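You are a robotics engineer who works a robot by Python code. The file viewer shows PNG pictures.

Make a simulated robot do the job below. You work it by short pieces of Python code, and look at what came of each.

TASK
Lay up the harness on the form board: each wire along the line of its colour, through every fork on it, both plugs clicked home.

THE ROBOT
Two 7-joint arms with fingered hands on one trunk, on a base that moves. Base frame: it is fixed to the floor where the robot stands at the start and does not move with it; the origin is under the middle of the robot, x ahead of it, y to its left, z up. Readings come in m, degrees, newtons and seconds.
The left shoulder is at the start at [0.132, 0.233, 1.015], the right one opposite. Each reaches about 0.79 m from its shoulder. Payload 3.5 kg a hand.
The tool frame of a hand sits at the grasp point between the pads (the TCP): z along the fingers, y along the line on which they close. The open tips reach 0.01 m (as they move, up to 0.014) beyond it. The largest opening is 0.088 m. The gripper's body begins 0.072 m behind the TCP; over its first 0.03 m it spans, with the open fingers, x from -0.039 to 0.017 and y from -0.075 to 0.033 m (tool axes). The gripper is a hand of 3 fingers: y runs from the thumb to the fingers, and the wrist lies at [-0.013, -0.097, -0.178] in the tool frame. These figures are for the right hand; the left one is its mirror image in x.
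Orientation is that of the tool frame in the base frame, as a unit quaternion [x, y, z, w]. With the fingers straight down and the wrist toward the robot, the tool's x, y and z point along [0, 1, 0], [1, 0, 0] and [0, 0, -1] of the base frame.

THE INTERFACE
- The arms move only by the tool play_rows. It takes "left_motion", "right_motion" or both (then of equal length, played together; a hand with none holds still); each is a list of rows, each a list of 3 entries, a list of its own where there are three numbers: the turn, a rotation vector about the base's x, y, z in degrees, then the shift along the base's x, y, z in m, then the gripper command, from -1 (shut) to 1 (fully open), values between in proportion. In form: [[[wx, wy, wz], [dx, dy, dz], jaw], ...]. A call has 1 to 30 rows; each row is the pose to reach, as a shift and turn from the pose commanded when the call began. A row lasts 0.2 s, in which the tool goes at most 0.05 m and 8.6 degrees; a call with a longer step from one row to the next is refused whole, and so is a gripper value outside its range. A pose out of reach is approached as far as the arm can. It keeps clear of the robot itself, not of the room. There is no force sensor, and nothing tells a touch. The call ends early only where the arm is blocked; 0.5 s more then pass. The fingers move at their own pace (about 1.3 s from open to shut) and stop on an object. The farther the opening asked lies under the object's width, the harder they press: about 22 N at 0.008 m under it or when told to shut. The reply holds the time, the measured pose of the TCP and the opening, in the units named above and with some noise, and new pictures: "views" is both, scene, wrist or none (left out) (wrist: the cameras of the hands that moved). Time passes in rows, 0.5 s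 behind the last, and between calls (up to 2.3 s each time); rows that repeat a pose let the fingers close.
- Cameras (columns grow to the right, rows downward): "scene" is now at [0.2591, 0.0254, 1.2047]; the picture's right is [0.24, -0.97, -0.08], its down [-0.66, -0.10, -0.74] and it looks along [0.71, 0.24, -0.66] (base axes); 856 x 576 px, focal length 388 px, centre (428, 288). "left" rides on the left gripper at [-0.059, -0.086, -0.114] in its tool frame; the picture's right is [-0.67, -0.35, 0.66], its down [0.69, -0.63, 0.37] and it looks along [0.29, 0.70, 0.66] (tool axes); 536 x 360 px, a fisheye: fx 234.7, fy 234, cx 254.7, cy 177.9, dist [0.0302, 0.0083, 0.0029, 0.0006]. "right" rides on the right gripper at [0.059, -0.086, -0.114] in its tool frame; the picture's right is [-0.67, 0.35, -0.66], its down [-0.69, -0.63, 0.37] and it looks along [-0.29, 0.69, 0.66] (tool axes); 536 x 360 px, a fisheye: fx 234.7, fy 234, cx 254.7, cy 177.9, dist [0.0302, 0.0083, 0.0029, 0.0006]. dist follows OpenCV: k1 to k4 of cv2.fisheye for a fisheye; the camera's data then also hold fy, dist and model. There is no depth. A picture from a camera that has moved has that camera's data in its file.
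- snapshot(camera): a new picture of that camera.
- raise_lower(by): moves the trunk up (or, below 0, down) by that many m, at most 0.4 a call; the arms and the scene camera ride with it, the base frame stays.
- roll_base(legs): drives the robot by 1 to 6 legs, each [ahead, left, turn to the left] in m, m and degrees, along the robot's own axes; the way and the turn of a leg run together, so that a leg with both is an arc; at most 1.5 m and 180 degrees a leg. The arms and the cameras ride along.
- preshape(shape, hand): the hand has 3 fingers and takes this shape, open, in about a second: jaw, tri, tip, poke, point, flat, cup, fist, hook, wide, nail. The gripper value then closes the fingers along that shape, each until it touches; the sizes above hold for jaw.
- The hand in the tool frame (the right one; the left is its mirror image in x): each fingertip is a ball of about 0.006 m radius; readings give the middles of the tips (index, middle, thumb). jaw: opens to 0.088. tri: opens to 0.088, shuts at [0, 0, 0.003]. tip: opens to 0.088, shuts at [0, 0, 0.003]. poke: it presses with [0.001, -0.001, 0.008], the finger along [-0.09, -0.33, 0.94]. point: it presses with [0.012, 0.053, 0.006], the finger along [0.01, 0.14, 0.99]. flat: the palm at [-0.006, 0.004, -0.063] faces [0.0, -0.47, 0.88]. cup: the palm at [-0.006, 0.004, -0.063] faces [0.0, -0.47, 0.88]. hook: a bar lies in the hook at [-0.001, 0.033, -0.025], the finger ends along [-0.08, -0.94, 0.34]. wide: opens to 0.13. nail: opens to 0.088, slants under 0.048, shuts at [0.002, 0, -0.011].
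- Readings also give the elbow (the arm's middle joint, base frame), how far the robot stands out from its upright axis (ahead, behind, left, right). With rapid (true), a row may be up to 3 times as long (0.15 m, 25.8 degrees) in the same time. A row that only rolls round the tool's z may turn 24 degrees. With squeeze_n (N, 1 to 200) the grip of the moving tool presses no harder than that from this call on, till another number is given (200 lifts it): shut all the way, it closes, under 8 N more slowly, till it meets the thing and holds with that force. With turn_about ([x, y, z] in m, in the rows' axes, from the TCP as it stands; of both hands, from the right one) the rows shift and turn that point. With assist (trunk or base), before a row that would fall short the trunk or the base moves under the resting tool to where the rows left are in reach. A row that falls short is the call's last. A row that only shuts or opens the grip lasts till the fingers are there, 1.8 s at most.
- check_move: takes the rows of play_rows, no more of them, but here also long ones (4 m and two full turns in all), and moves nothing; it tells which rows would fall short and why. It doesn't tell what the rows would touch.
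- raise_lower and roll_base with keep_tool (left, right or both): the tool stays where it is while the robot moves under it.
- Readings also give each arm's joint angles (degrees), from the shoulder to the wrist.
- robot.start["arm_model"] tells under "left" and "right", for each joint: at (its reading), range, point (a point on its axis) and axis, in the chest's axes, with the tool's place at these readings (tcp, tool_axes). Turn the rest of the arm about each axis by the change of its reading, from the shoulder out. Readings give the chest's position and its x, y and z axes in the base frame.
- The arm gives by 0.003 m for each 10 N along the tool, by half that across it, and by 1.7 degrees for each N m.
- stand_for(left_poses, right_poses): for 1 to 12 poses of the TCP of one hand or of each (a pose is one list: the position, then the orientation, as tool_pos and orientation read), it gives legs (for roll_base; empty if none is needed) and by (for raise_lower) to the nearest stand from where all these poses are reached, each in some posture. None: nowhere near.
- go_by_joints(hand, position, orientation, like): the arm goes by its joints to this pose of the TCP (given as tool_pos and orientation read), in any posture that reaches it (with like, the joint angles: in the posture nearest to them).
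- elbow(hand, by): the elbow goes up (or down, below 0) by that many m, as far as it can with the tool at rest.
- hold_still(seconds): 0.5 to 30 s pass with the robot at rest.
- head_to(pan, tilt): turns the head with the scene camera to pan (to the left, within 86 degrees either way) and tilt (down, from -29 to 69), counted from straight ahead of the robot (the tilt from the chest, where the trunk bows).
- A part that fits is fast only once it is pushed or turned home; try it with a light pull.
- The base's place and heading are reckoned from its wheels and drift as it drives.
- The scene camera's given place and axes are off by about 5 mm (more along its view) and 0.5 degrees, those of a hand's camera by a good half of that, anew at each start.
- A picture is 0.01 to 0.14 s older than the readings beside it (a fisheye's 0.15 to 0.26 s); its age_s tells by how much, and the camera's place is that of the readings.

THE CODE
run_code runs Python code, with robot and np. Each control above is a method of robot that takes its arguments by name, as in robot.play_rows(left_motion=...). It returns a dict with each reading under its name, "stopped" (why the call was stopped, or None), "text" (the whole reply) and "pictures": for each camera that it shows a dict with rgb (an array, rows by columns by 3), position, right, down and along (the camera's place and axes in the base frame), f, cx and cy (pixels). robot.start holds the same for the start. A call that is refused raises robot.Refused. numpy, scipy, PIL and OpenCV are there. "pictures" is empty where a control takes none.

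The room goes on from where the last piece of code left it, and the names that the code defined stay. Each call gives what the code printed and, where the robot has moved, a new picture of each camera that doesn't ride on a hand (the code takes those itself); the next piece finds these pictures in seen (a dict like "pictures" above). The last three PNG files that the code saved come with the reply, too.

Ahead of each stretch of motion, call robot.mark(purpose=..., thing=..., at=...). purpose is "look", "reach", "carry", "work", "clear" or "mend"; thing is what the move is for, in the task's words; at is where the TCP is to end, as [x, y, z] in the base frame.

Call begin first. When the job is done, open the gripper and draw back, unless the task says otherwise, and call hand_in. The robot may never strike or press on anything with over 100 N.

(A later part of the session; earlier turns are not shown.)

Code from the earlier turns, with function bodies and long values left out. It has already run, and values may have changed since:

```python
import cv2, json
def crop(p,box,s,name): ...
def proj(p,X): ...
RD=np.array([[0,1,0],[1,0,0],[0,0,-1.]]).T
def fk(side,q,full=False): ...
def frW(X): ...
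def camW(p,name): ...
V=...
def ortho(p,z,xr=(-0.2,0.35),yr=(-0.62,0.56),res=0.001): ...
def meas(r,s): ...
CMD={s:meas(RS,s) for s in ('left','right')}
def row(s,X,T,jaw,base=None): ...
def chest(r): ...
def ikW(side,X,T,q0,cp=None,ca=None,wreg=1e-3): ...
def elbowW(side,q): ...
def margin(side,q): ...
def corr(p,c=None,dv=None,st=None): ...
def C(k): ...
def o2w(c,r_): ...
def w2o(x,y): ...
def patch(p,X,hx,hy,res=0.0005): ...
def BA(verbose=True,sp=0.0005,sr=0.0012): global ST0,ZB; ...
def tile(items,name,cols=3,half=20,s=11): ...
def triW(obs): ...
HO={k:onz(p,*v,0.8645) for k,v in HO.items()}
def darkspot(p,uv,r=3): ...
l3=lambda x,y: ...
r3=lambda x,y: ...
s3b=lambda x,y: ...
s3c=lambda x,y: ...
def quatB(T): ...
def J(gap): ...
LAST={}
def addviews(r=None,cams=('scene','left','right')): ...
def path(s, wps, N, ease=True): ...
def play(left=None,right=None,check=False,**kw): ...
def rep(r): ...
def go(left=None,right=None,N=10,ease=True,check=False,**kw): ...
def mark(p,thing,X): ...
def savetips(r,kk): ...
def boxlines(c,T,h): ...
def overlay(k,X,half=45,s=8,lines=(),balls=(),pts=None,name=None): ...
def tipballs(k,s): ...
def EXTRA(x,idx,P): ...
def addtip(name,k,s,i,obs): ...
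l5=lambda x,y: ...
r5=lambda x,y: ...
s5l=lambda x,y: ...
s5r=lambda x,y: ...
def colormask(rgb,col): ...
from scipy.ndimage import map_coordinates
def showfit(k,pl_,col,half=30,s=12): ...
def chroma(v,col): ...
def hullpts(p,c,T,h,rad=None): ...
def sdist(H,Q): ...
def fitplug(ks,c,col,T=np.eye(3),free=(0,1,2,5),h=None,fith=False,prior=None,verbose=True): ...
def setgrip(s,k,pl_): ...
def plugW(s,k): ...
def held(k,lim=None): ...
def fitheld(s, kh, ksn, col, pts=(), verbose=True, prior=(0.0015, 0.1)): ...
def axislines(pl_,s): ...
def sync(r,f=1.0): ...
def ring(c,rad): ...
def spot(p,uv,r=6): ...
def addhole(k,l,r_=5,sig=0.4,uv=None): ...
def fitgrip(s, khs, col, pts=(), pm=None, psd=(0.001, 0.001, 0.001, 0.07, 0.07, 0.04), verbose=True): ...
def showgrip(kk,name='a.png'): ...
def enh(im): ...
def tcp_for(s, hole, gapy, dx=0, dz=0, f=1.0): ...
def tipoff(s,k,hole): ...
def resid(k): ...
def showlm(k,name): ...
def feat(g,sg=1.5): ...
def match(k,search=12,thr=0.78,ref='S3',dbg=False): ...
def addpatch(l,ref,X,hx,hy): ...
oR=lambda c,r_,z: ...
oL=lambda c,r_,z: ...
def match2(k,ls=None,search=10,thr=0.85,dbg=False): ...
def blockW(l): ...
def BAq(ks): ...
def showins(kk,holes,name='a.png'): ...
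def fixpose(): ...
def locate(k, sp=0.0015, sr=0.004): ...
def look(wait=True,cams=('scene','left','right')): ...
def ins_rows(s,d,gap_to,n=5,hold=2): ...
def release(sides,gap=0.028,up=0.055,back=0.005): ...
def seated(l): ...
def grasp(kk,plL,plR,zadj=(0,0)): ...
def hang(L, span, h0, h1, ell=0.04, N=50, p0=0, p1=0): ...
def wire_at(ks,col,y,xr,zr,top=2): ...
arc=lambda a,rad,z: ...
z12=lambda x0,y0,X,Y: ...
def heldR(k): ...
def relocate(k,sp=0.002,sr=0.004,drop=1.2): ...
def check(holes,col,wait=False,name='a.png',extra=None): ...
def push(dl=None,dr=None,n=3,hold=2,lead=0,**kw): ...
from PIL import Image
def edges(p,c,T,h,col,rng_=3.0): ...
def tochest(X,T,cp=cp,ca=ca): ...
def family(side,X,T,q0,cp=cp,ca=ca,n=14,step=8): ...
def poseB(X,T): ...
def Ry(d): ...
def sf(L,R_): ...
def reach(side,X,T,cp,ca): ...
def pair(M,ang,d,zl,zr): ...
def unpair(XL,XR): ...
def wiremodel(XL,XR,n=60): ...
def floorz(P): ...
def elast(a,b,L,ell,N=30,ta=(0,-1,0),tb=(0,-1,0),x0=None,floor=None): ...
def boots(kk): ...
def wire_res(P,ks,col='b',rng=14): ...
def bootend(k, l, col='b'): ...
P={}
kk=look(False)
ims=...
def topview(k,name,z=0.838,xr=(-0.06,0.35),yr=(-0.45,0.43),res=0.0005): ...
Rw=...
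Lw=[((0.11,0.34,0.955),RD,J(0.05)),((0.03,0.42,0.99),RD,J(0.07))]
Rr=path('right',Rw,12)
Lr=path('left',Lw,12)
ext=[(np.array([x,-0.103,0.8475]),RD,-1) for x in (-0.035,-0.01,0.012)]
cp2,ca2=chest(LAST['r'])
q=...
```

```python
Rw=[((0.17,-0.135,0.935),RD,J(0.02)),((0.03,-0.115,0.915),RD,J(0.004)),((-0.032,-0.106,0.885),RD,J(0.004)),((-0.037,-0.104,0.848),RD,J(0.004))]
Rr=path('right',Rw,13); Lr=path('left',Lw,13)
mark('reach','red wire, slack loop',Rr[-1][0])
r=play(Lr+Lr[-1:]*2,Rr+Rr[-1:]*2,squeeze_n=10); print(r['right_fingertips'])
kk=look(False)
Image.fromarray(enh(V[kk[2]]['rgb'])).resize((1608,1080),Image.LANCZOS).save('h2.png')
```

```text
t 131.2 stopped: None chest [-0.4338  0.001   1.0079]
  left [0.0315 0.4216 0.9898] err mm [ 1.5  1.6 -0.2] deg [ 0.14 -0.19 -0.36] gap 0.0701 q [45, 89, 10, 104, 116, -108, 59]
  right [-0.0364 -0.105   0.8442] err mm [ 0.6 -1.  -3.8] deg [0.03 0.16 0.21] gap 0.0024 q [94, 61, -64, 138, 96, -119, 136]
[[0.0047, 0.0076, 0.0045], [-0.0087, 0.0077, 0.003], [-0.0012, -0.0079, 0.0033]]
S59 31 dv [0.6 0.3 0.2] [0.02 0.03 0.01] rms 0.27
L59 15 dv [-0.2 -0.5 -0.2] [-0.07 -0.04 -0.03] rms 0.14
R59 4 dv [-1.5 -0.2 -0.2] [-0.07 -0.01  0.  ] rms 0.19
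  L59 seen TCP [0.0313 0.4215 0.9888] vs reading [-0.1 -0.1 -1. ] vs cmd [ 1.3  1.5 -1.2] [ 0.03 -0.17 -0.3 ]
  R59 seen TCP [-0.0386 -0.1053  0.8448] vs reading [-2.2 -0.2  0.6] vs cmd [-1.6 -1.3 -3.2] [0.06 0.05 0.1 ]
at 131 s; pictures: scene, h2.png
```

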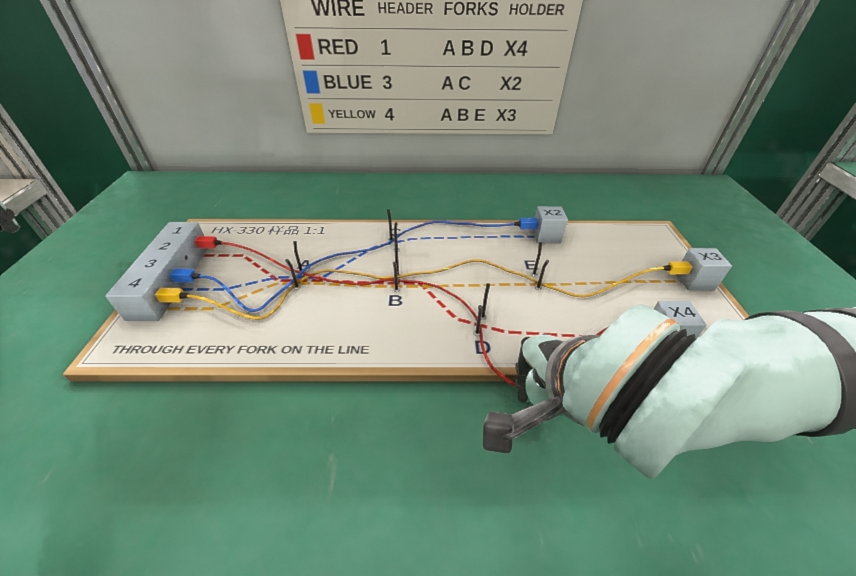

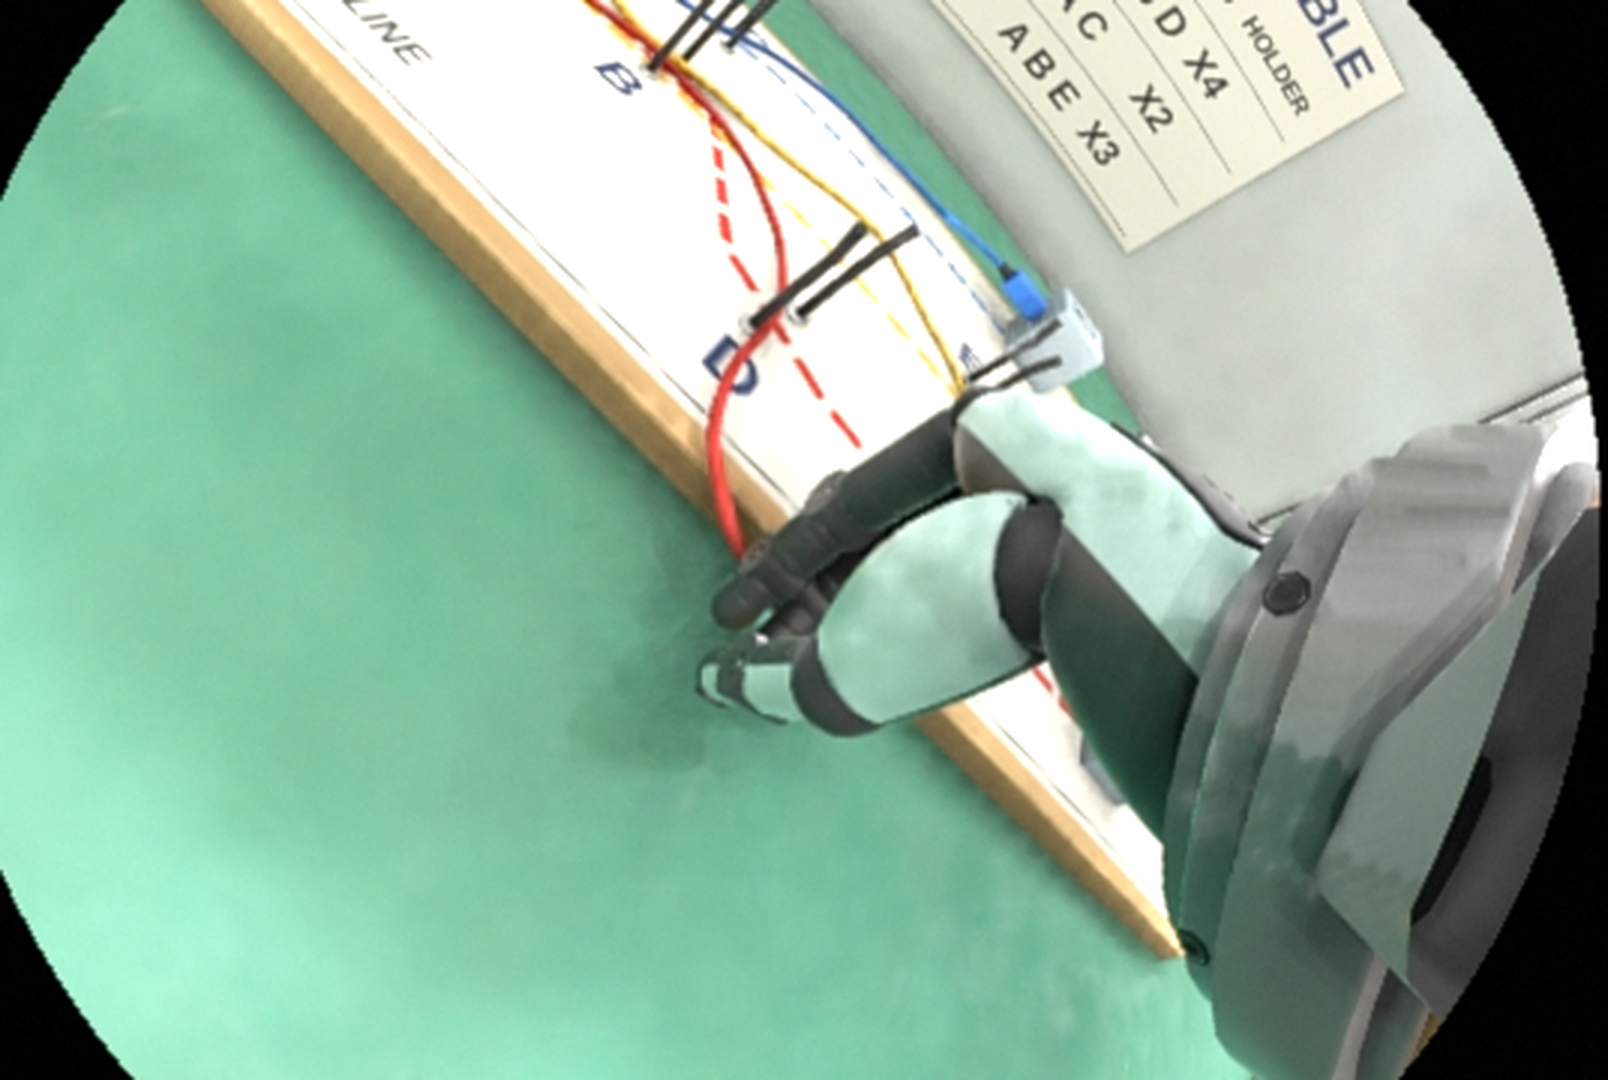

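```python
X0=CMD['right'][0]
Rr=path('right',[(X0+[0.012,0,0.0012],None,None),(X0+[0.056,0.0,0.0012],None,None)],8)
mark('work','red wire, slack loop',Rr[-1][0])
r=play(None,Rr+Rr[-1:]*2)
kk=look(False)
Image.fromarray(enh(V[kk[2]]['rgb'])).resize((1608,1080),Image.LANCZOS).save('h2.png')
topview(kk[0],'top.png')
```

```text
t 133.3 stopped: None chest [-0.4342  0.0026  1.0087]
  left [0.031  0.4228 0.9901] err mm [1.  2.8 0.1] deg [-0.03 -0.16 -0.36] gap 0.0701 q [44, 89, 10, 104, 116, -108, 59]
  right [ 0.0183 -0.1043  0.8471] err mm [-0.7 -0.3 -2.1] deg [0.09 0.07 0.21] gap 0.0028 q [91, 59, -60, 126, 91, -114, 122]
S60 26 dv [ 0.5  0.4 -0.2] [ 0.01 -0.01  0.01] rms 0.25
L60 15 dv [ 0.1  0.5 -1.1] [-0.04  0.01  0.04] rms 0.15
R60 9 dv [-1.6  0.1 -0.9] [-0.04  0.03  0.06] rms 0.21
  L60 seen TCP [0.0307 0.4214 0.9892] vs reading [-0.3 -1.4 -0.9] vs cmd [ 0.7  1.4 -0.8] [ 0.06 -0.19 -0.29]
  R60 seen TCP [ 0.0189 -0.1049  0.8464] vs reading [ 0.6 -0.6 -0.7] vs cmd [-0.1 -0.9 -2.8] [0.1  0.08 0.28]
at 133 s; pictures: scene, h2.png, top.png
```

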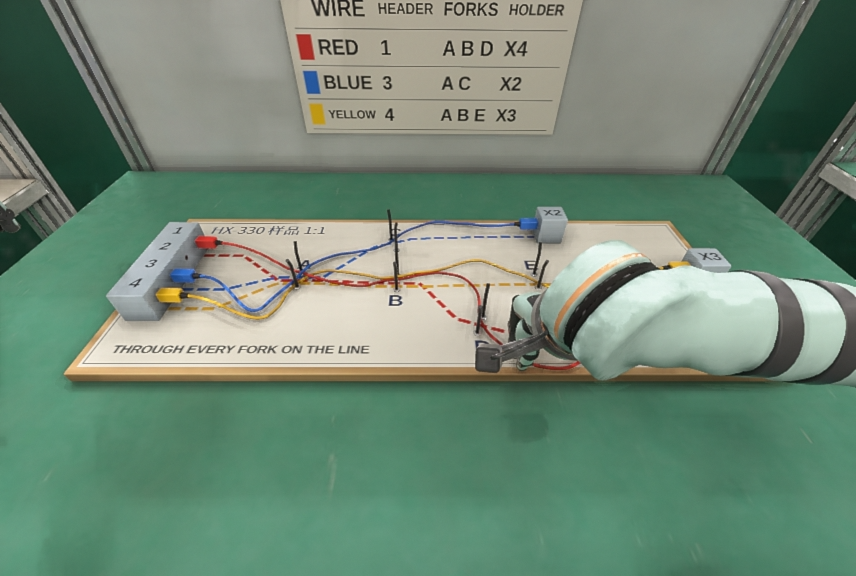

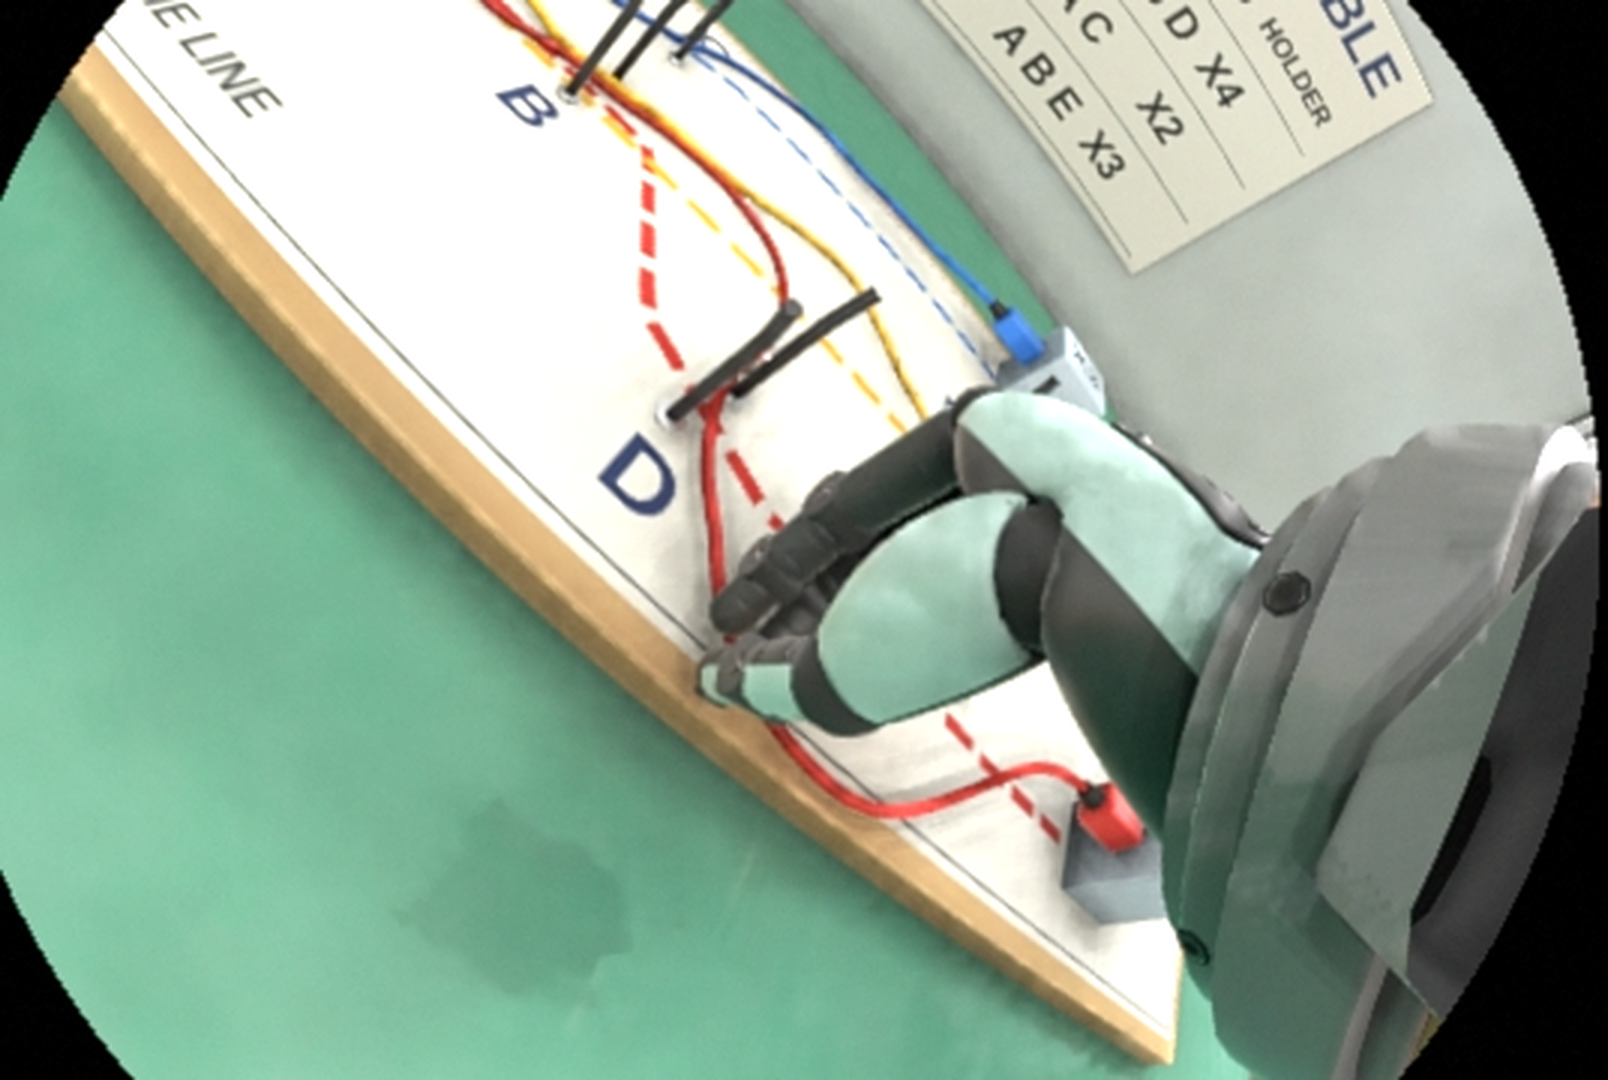

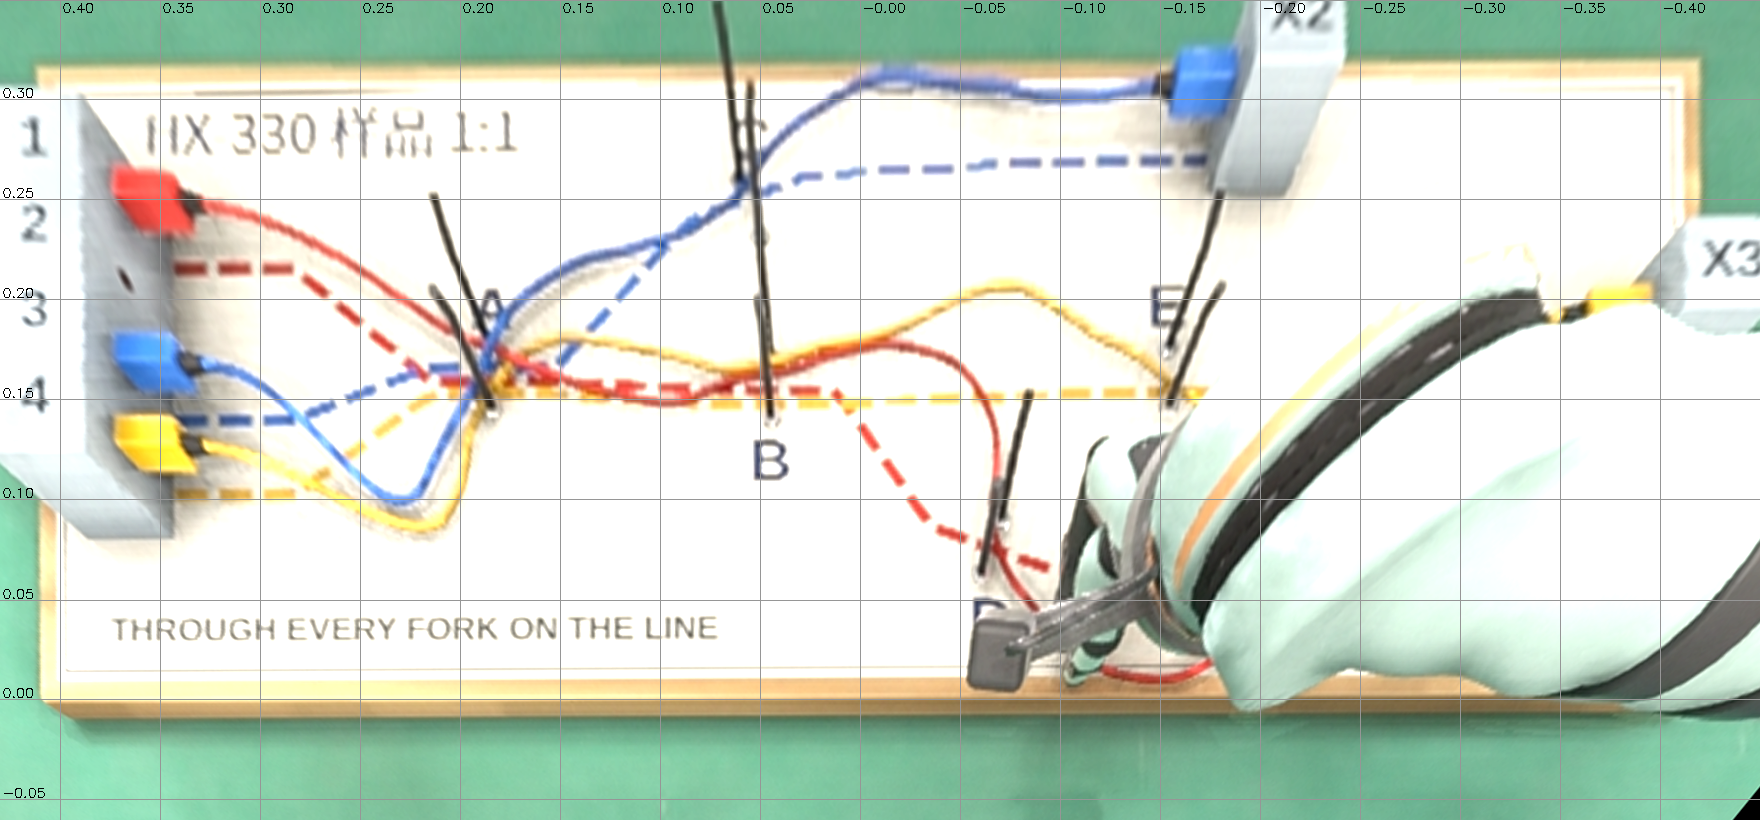

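```python
X0=CMD['right'][0]
Rr=[(X0+[0,0,0.0015],RD,J(0.016)),(X0+[-0.001,0,0.008],RD,J(0.022))]+[(X0+np.array(d),RD,J(g)) for d,g in (([-0.003,-0.003,0.025],0.03),([-0.006,-0.015,0.05],0.036),([-0.008,-0.04,0.072],0.042),([-0.01,-0.075,0.085],0.048),([-0.01,-0.10,0.09],0.052))]
mark('clear','red wire',Rr[-1][0])
r=play(None,Rr+Rr[-1:]*2)
kk=look(False)
Image.fromarray(enh(V[kk[2]]['rgb'])).resize((1608,1080),Image.LANCZOS).save('h2.png')
topview(kk[0],'top.png')
```

```text
t 135.6 stopped: None chest [-0.4331  0.0009  1.0068]
  left [0.0313 0.4221 0.9903] err mm [1.3 2.1 0.3] deg [ 0.14 -0.19 -0.36] gap 0.0701 q [45, 90, 10, 104, 116, -108, 59]
  right [ 0.0106 -0.204   0.9357] err mm [ 1.6  0.  -3.5] deg [0.09 0.07 0.21] gap 0.053 q [92, 81, -46, 129, 107, -108, 104]
S61 31 dv [0.7 0.3 0.1] [0.02 0.04 0.01] rms 0.28
L61 15 dv [ 0.4  0.7 -1.4] [-0.04  0.03  0.06] rms 0.17
R61 12 dv [-0.5  0.3  0.1] [-0.06  0.02  0.1 ] rms 0.28
  L61 seen TCP [0.0312 0.4211 0.9891] vs reading [-0.2 -1.1 -1.2] vs cmd [ 1.2  1.1 -0.9] [ 0.09 -0.17 -0.28]
  R61 seen TCP [ 0.0107 -0.2035  0.9365] vs reading [0.1 0.5 0.8] vs cmd [ 1.7  0.5 -2.7] [0.11 0.09 0.25]
at 136 s; pictures: scene, h2.png, top.png
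```

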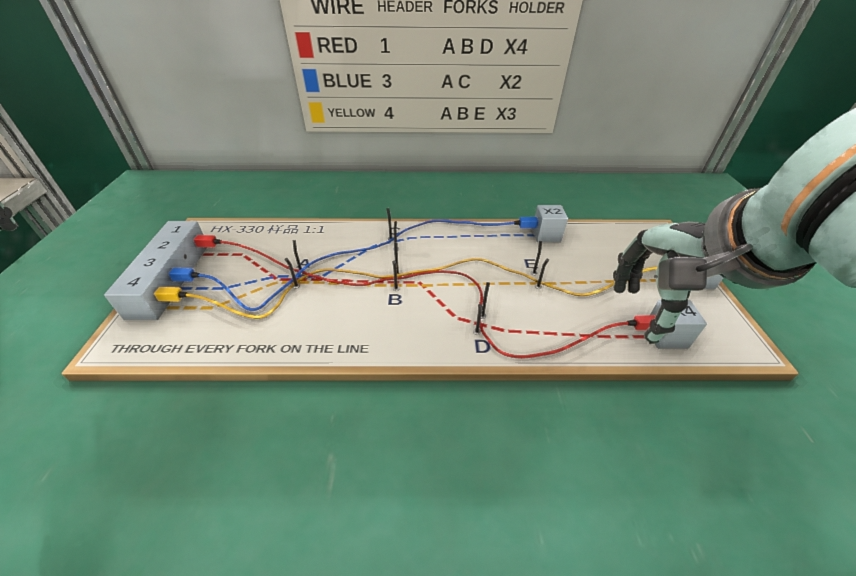

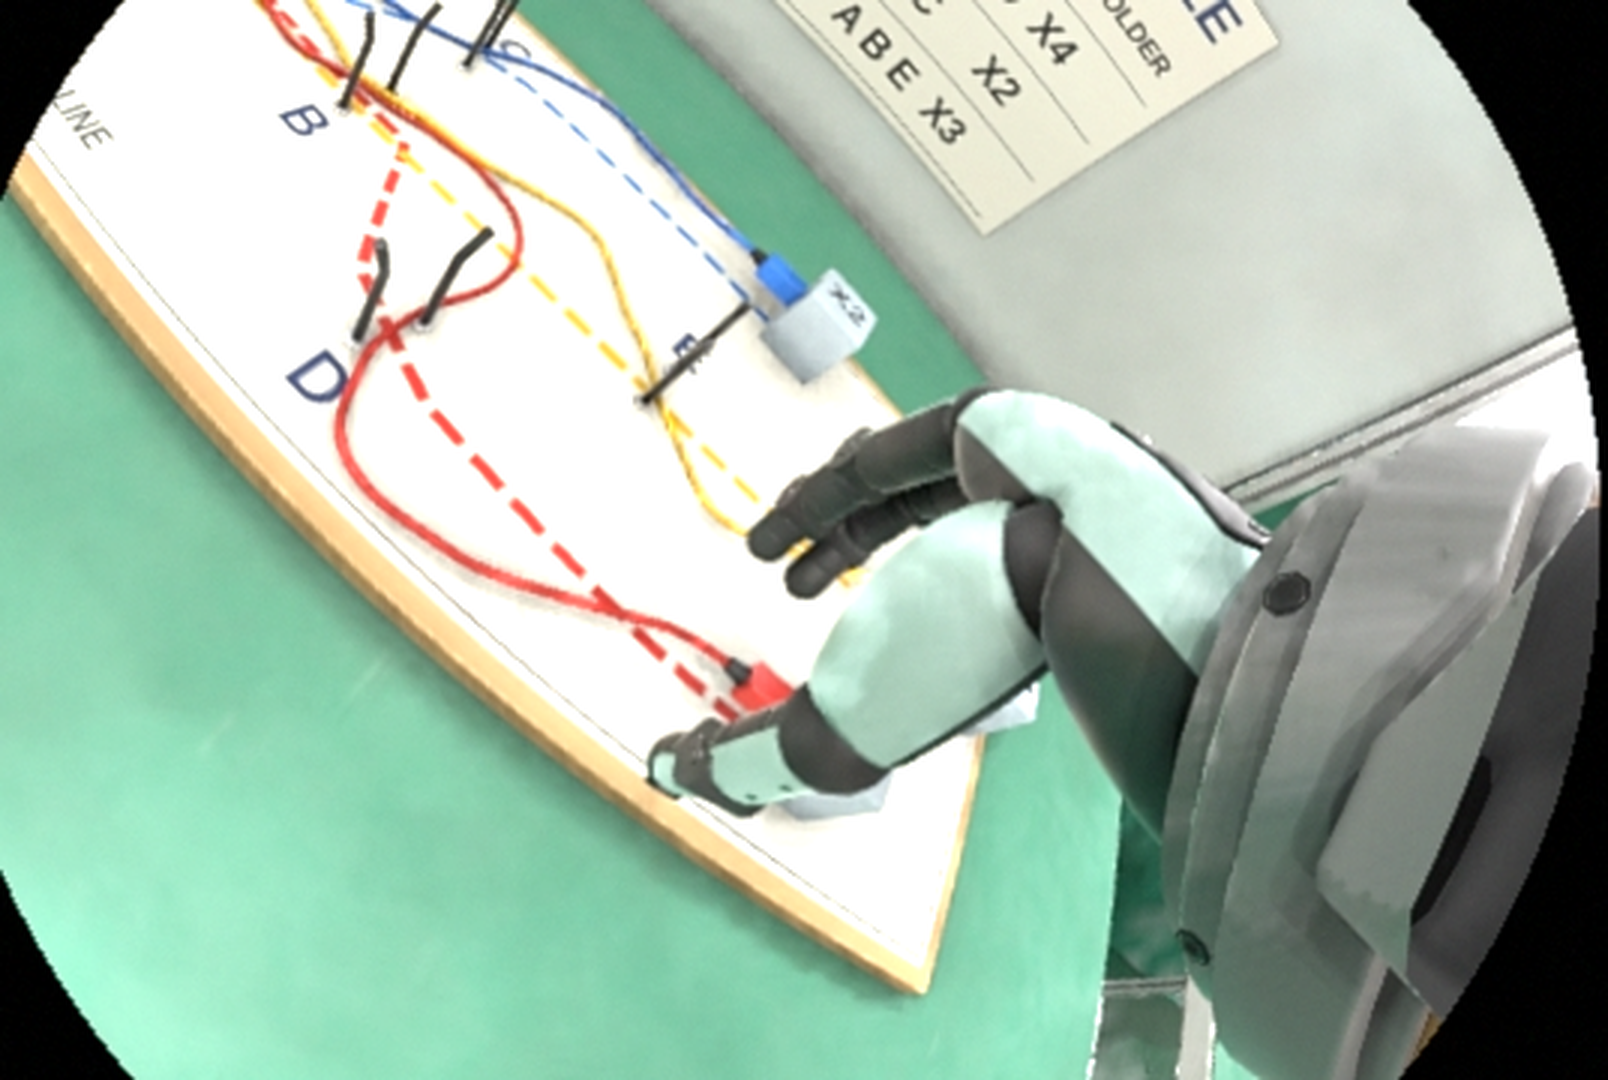

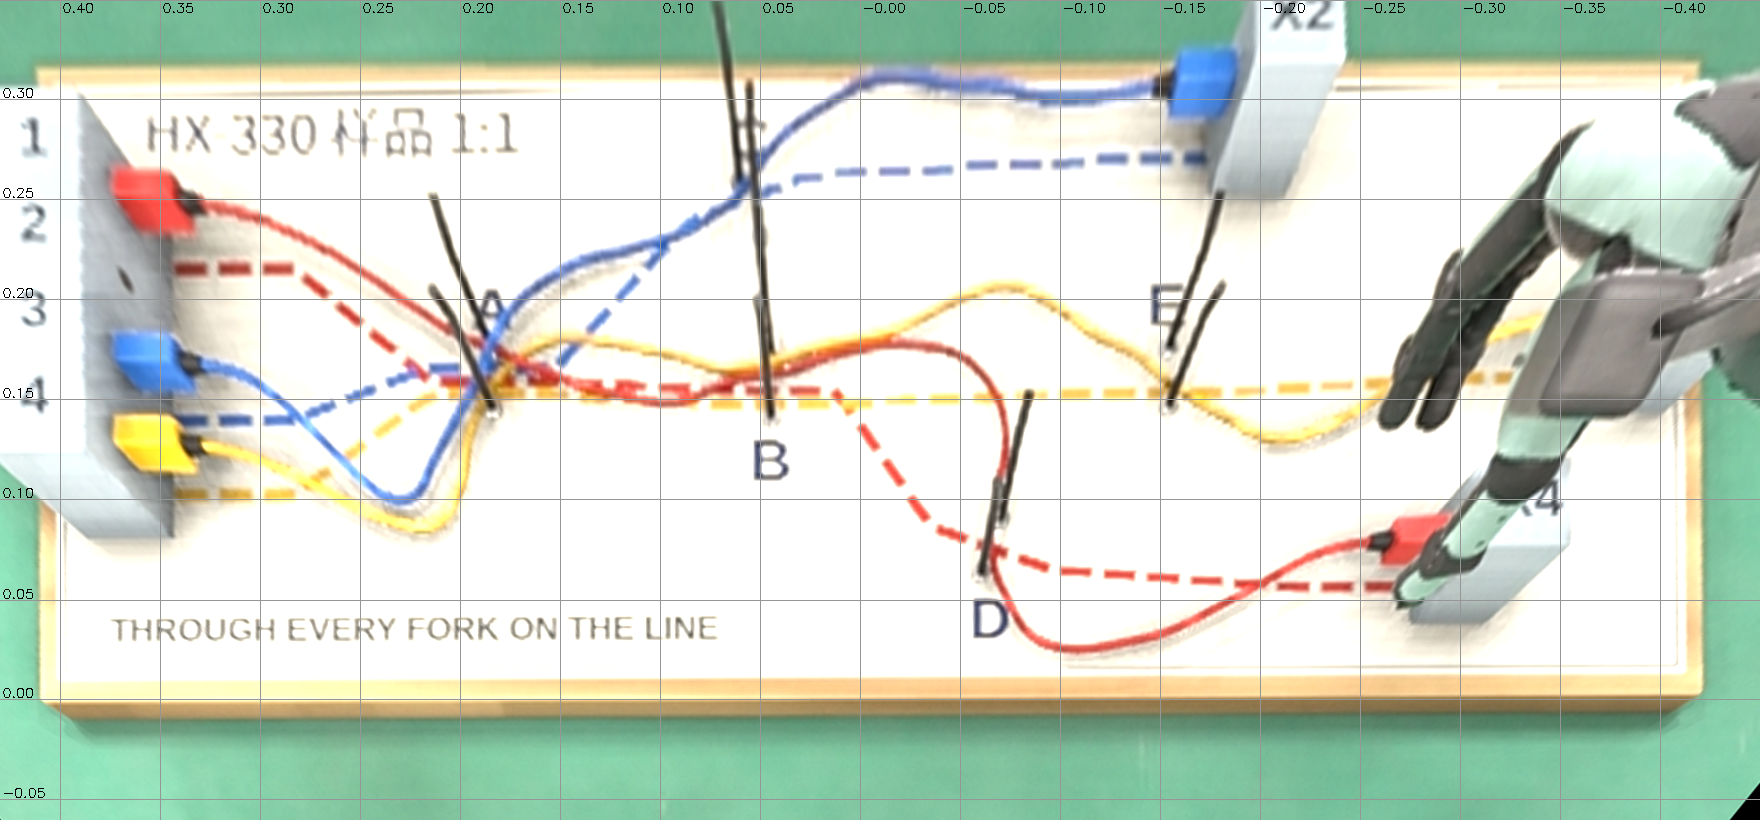

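```python
Rr=path('right',[((0.0,-0.30,0.975),RD,J(0.062)),((0.0,-0.42,1.0),RD,J(0.07))],8)
mark('clear','harness',Rr[-1][0])
if play(None,Rr,check=True):
    r=play(None,Rr+Rr[-1:]*2)
    kk=look(False)
    print([(l,bootend(kk[0],l,c)) for l,c in (('X2','b'),('X3','y'),('X4','r'),('h3','b'),('h4','y'),('h1','r'))])
    for l,c in (('X2','b'),('X3','y'),('X4','r'),('h3','b'),('h4','y'),('h1','r')):
        sg=1 if l[0]=='h' else -1; V[kk[0]]['pin']=sg; f=fitplug([kk[0]],seated(l)[0],c,free=(0,1,5),verbose=False); print(l,'face gap mm',round((seated(l)[0]-f[0])[1]*1000*sg,1))
    crop(V[kk[0]],(50,180,810,400),2.5,'s.png')
    Image.fromarray(np.vstack([enh(V[kk[1]]['rgb']),enh(V[kk[2]]['rgb'])])).resize((1340,1800),Image.LANCZOS).save('h2.png')
    FK={'A':(0.163,0.186),'B':(0.159,0.046),'C':(0.249,0.056),'D':(0.079,-0.0655),'E':(0.164,-0.155)}
    tl=[(kk[0],'A'),('L58','A'),(kk[0],'B'),('R61','B'),('L58','B'),('R58','C'),('L58','C'),('R61','D'),(kk[2],'D'),(kk[0],'E'),(kk[2],'E'),('R58','E')]
    ims=[enh(overlay(k,np.array([*FK[f],0.85]),30,7)) for k,f in tl]
    Image.fromarray(np.vstack([np.hstack(ims[i:i+4]) for i in (0,4,8)])).save('f.png')
```

```text
['every row is in reach']
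t 137.8 stopped: None chest [-0.4335  0.0005  1.0068]
  left [0.0317 0.4212 0.9905] err mm [1.7 1.2 0.5] deg [ 0.14 -0.19 -0.36] gap 0.0701 q [45, 89, 10, 104, 116, -108, 59]
  right [ 0.0002 -0.4204  0.9958] err mm [ 0.2 -0.4 -4.2] deg [0.09 0.07 0.21] gap 0.0724 q [74, 119, -40, 111, 124, -73, 44]
S62 38 dv [0.7 0.3 0.2] [0.02 0.04 0.  ] rms 0.27
L62 15 dv [-1.1 -0.2 -0.4] [-0.05  0.08  0.02] rms 0.14
R62 13 dv [ 0.9 -0.4 -0.2] [ 0.05 -0.08  0.  ] rms 0.37
  L62 seen TCP [0.031  0.4204 0.9893] vs reading [-0.6 -0.8 -1.2] vs cmd [ 1.   0.4 -0.7] [ 0.09 -0.15 -0.3 ]
  R62 seen TCP [ 0.0009 -0.4211  0.9965] vs reading [ 0.7 -0.8  0.7] vs cmd [ 0.9 -1.1 -3.5] [0.11 0.   0.19]
[('X2', np.float64(35.9)), ('X3', np.float64(34.8)), ('X4', np.float64(36.6)), ('h3', np.float64(35.3)), ('h4', np.float64(35.2)), ('h1', np.float64(35.4))]
X2 face gap mm 0.6
X3 face gap mm 0.7
X4 face gap mm 1.1
h3 face gap mm 0.8
h4 face gap mm 1.0
h1 face gap mm 0.4
at 138 s; pictures: scene, s.png, h2.png, f.png
```

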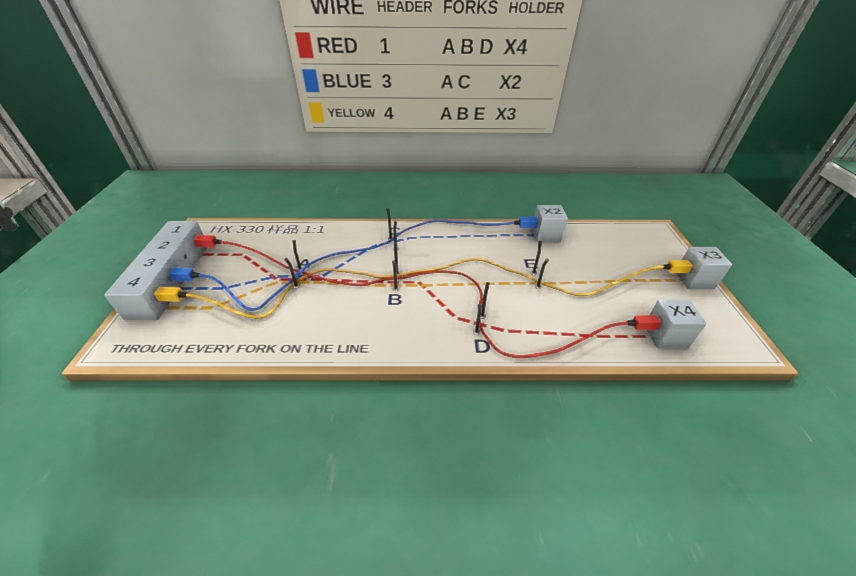

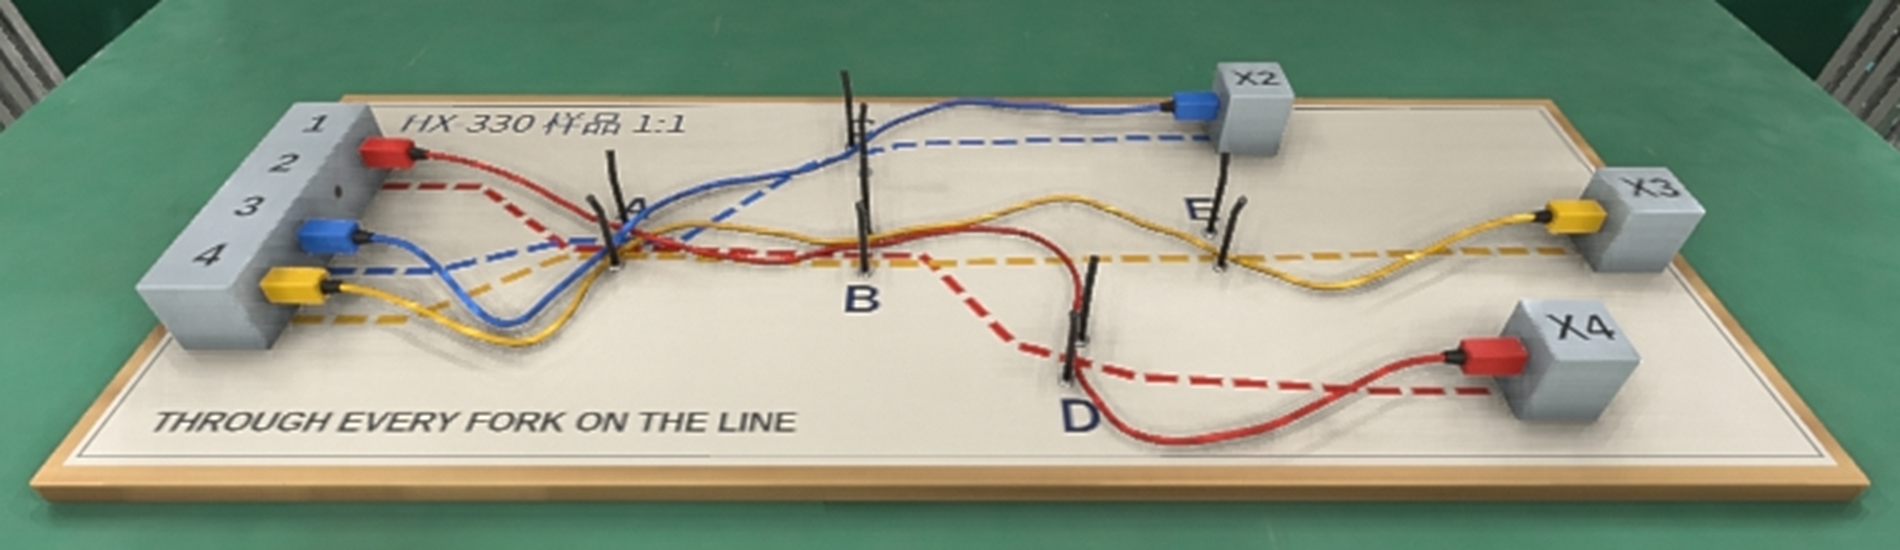

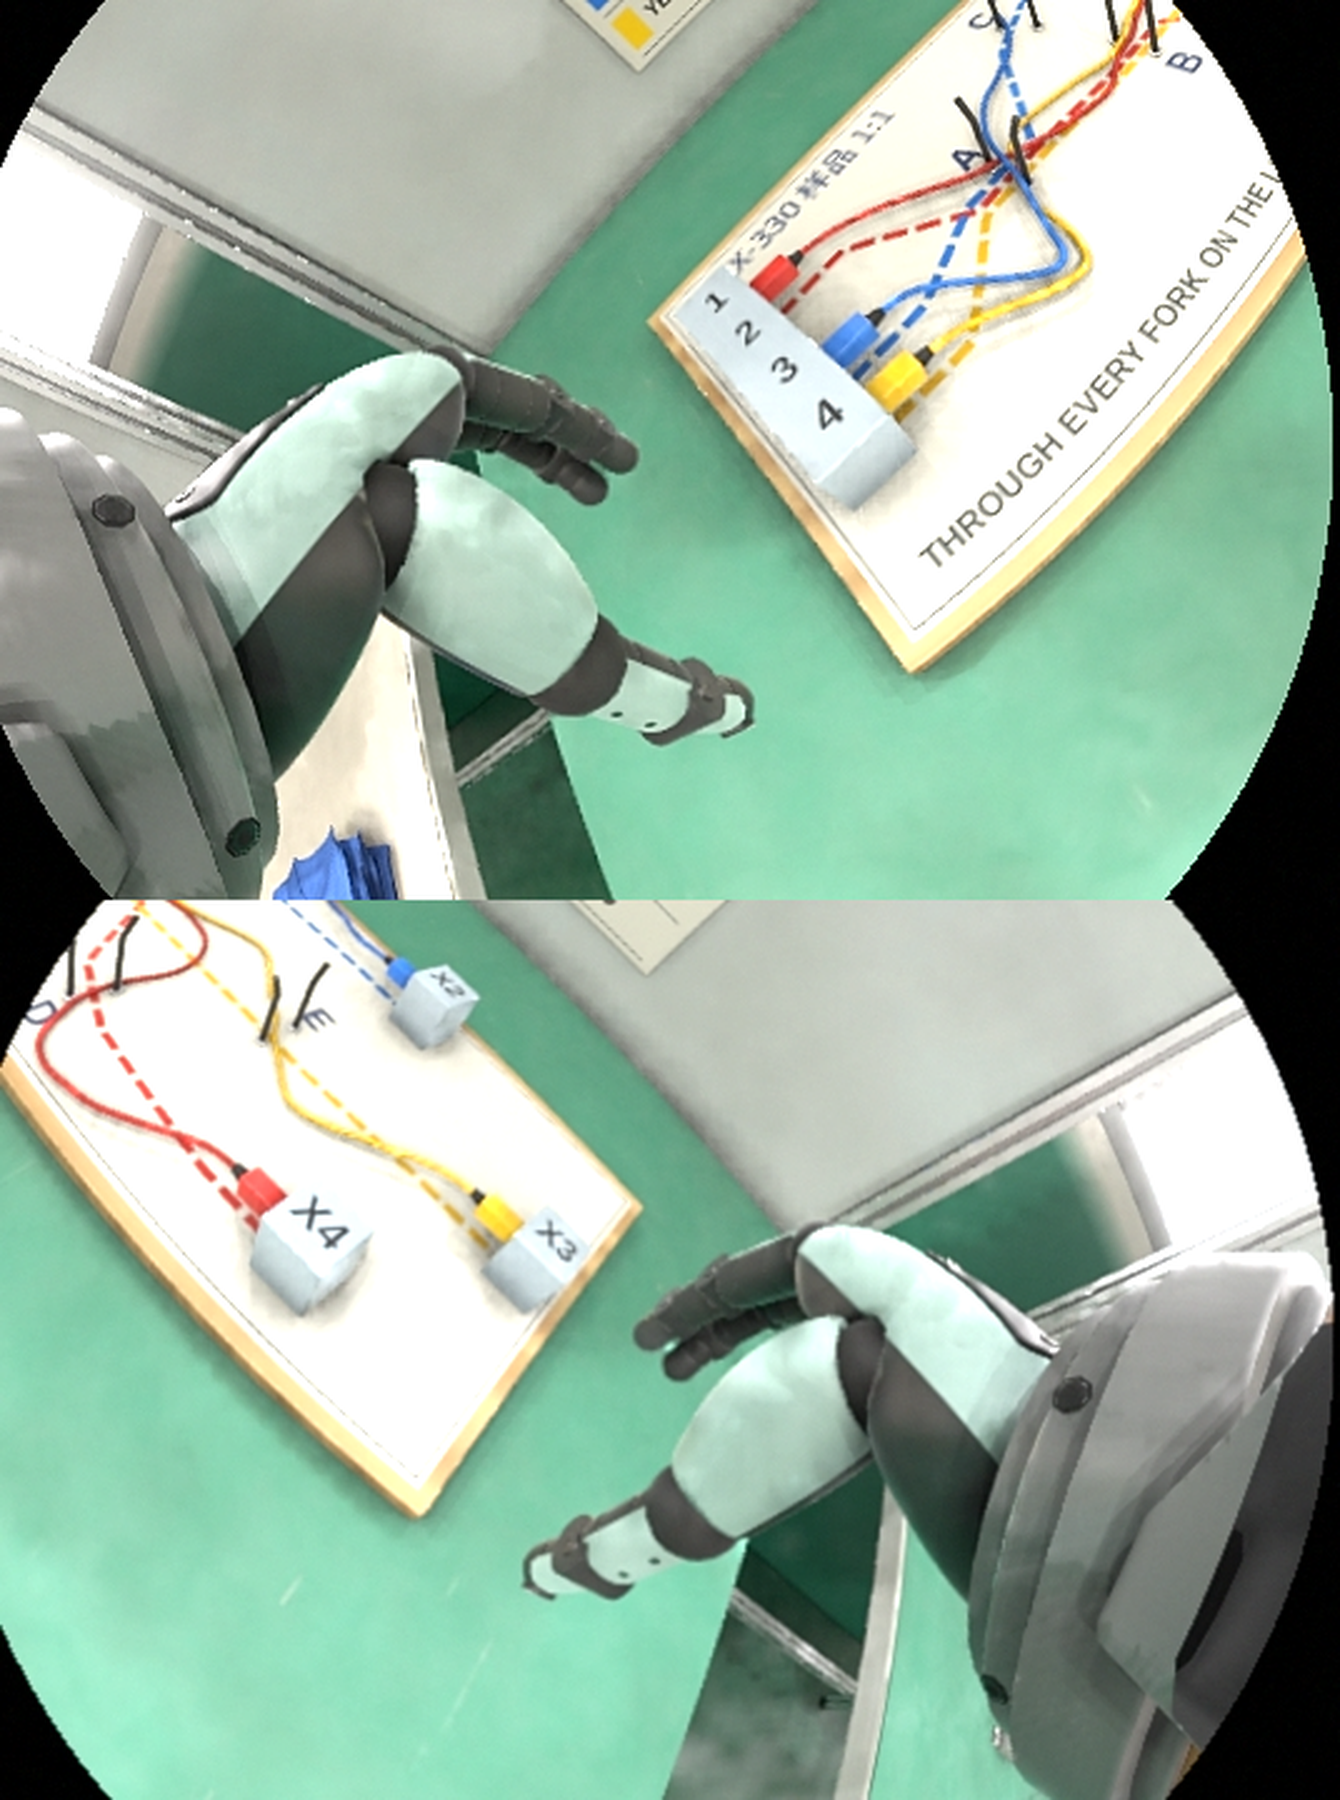

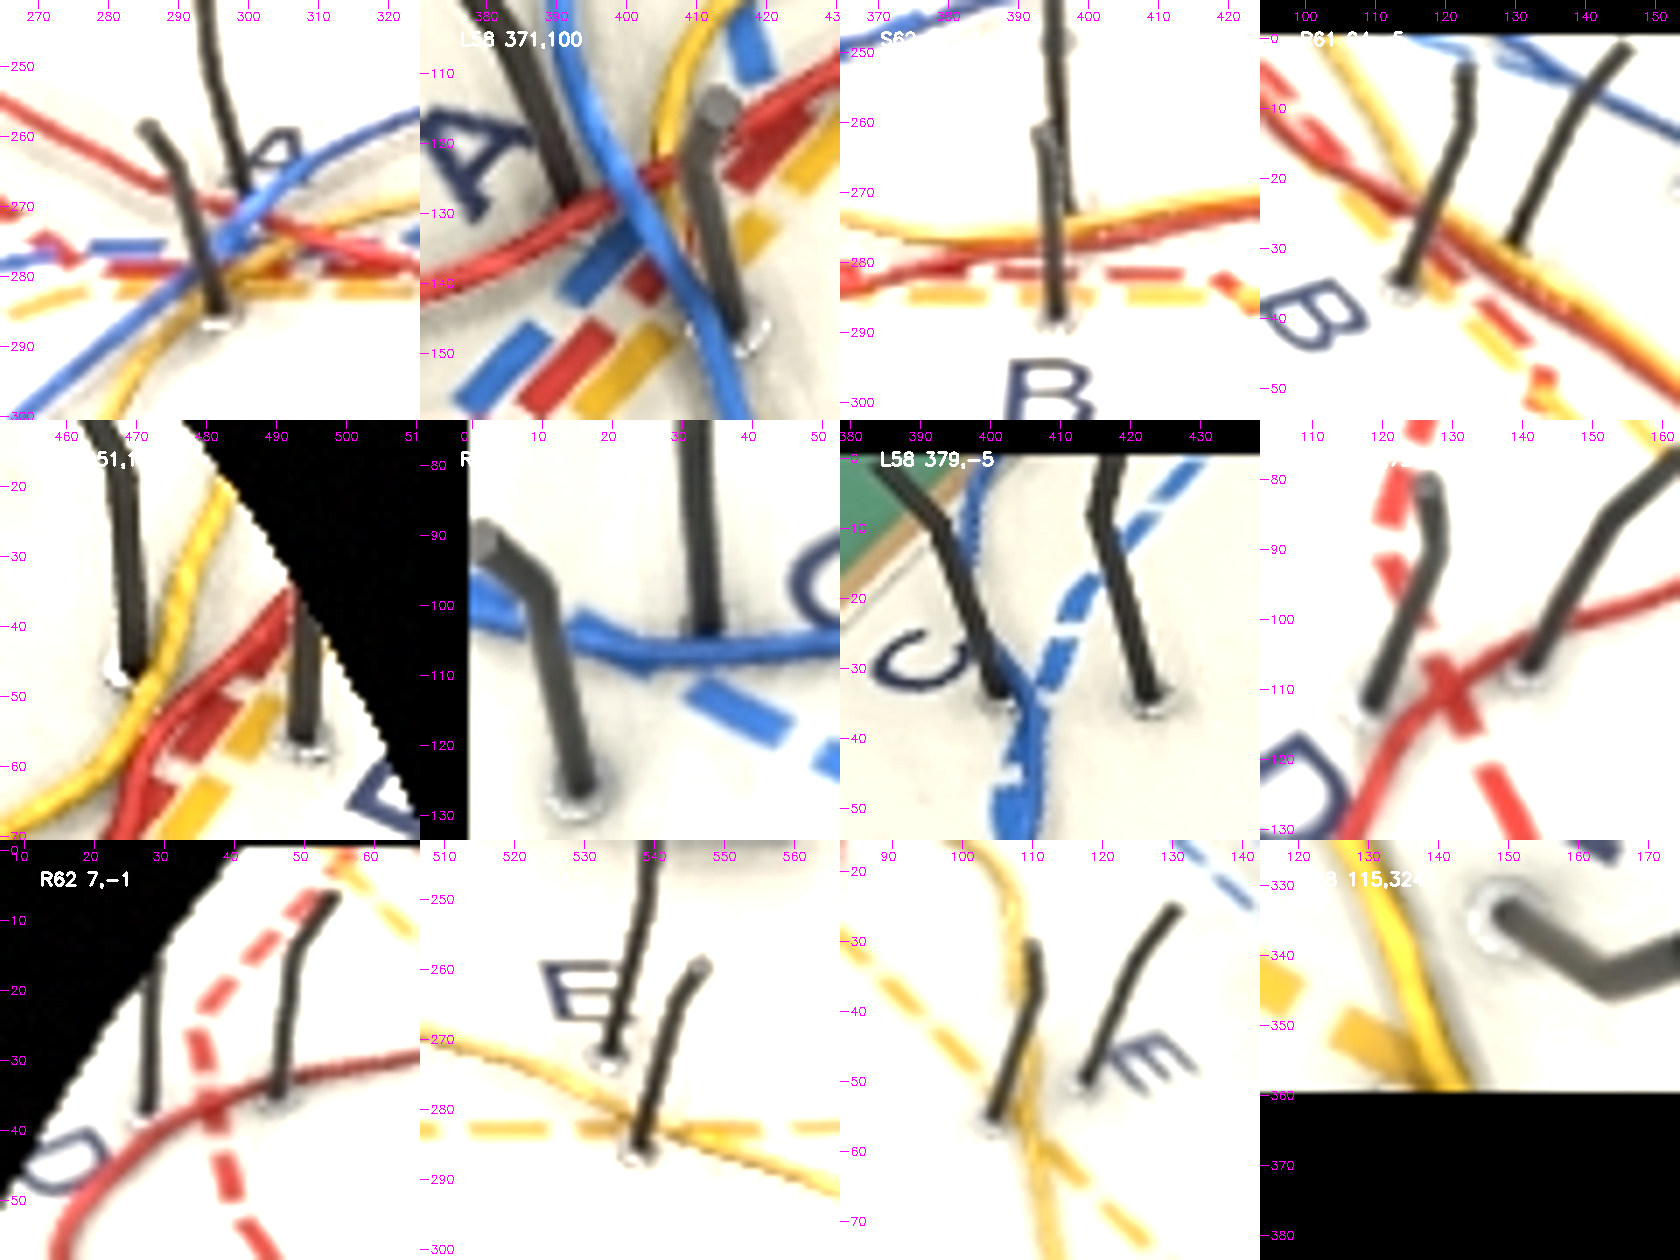

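```python
def facey(k,l):
    # y of the holder's socket face from its near vertical edge and top edge (brightness step)
    p=C(k); g=p['rgb'].astype(np.float32).mean(2); out=[]
    for name,pts in (('top',[(HO[l][0]+dx,0.881) for dx in np.linspace(-0.017,-0.003,8)]),('front',[(HO[l][0]-0.020,z) for z in np.linspace(0.862,0.877,8)])):
        ys=HO[l][1]+np.arange(-0.005,0.005,0.0001); prof=np.zeros(len(ys))
        for x,z in pts:
            uv=proj(p,np.c_[np.full(len(ys),x),ys,np.full(len(ys),z)]); prof+=map_coordinates(g,[uv[:,1],uv[:,0]],order=1)
        a,b=prof[:12].mean(),prof[-18:-8].mean(); j=np.argmax((prof-a)/(b-a)>0.5); out.append(round((ys[j]-HO[l][1])*1000,1))
    return out
for k in ('S62','S48','S44'):
    print(k,[(l,facey(k,l),bootend(k,l,c)) for l,c in (('X2','b'),('X3','y'),('X4','r'))])
def holder(l): return boxlines(HO[l]+[0,-0.02,-0.0028],np.eye(3),np.array([0.02,0.02,0.0233]))
Image.fromarray(np.vstack([np.hstack([enh(overlay(k,HO[l],40,7,holder(l)+axislines(seated(l),'right'))) for l in ('X2','X3','X4')]) for k in ('S62','R62')])).save('a.png')
```

```text
S62 [('X2', [np.float64(-0.4), np.float64(-0.7)], np.float64(35.9)), ('X3', [np.float64(0.9), np.float64(0.8)], np.float64(34.8)), ('X4', [np.float64(1.0), np.float64(1.0)], np.float64(36.6))]
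S48 [('X2', [np.float64(-0.8), np.float64(-1.1)], np.float64(36.6)), ('X3', [np.float64(0.7), np.float64(0.3)], np.float64(35.2)), ('X4', [np.float64(1.2), np.float64(1.0)], np.float64(36.6))]
S44 [('X2', [np.float64(-0.7), np.float64(-0.8)], np.float64(33.1)), ('X3', [np.float64(0.4), np.float64(-0.1)], np.float64(35.1)), ('X4', [np.float64(0.8), np.float64(0.1)], np.float64(37.0))]
at 138 s; pictures: a.png
```

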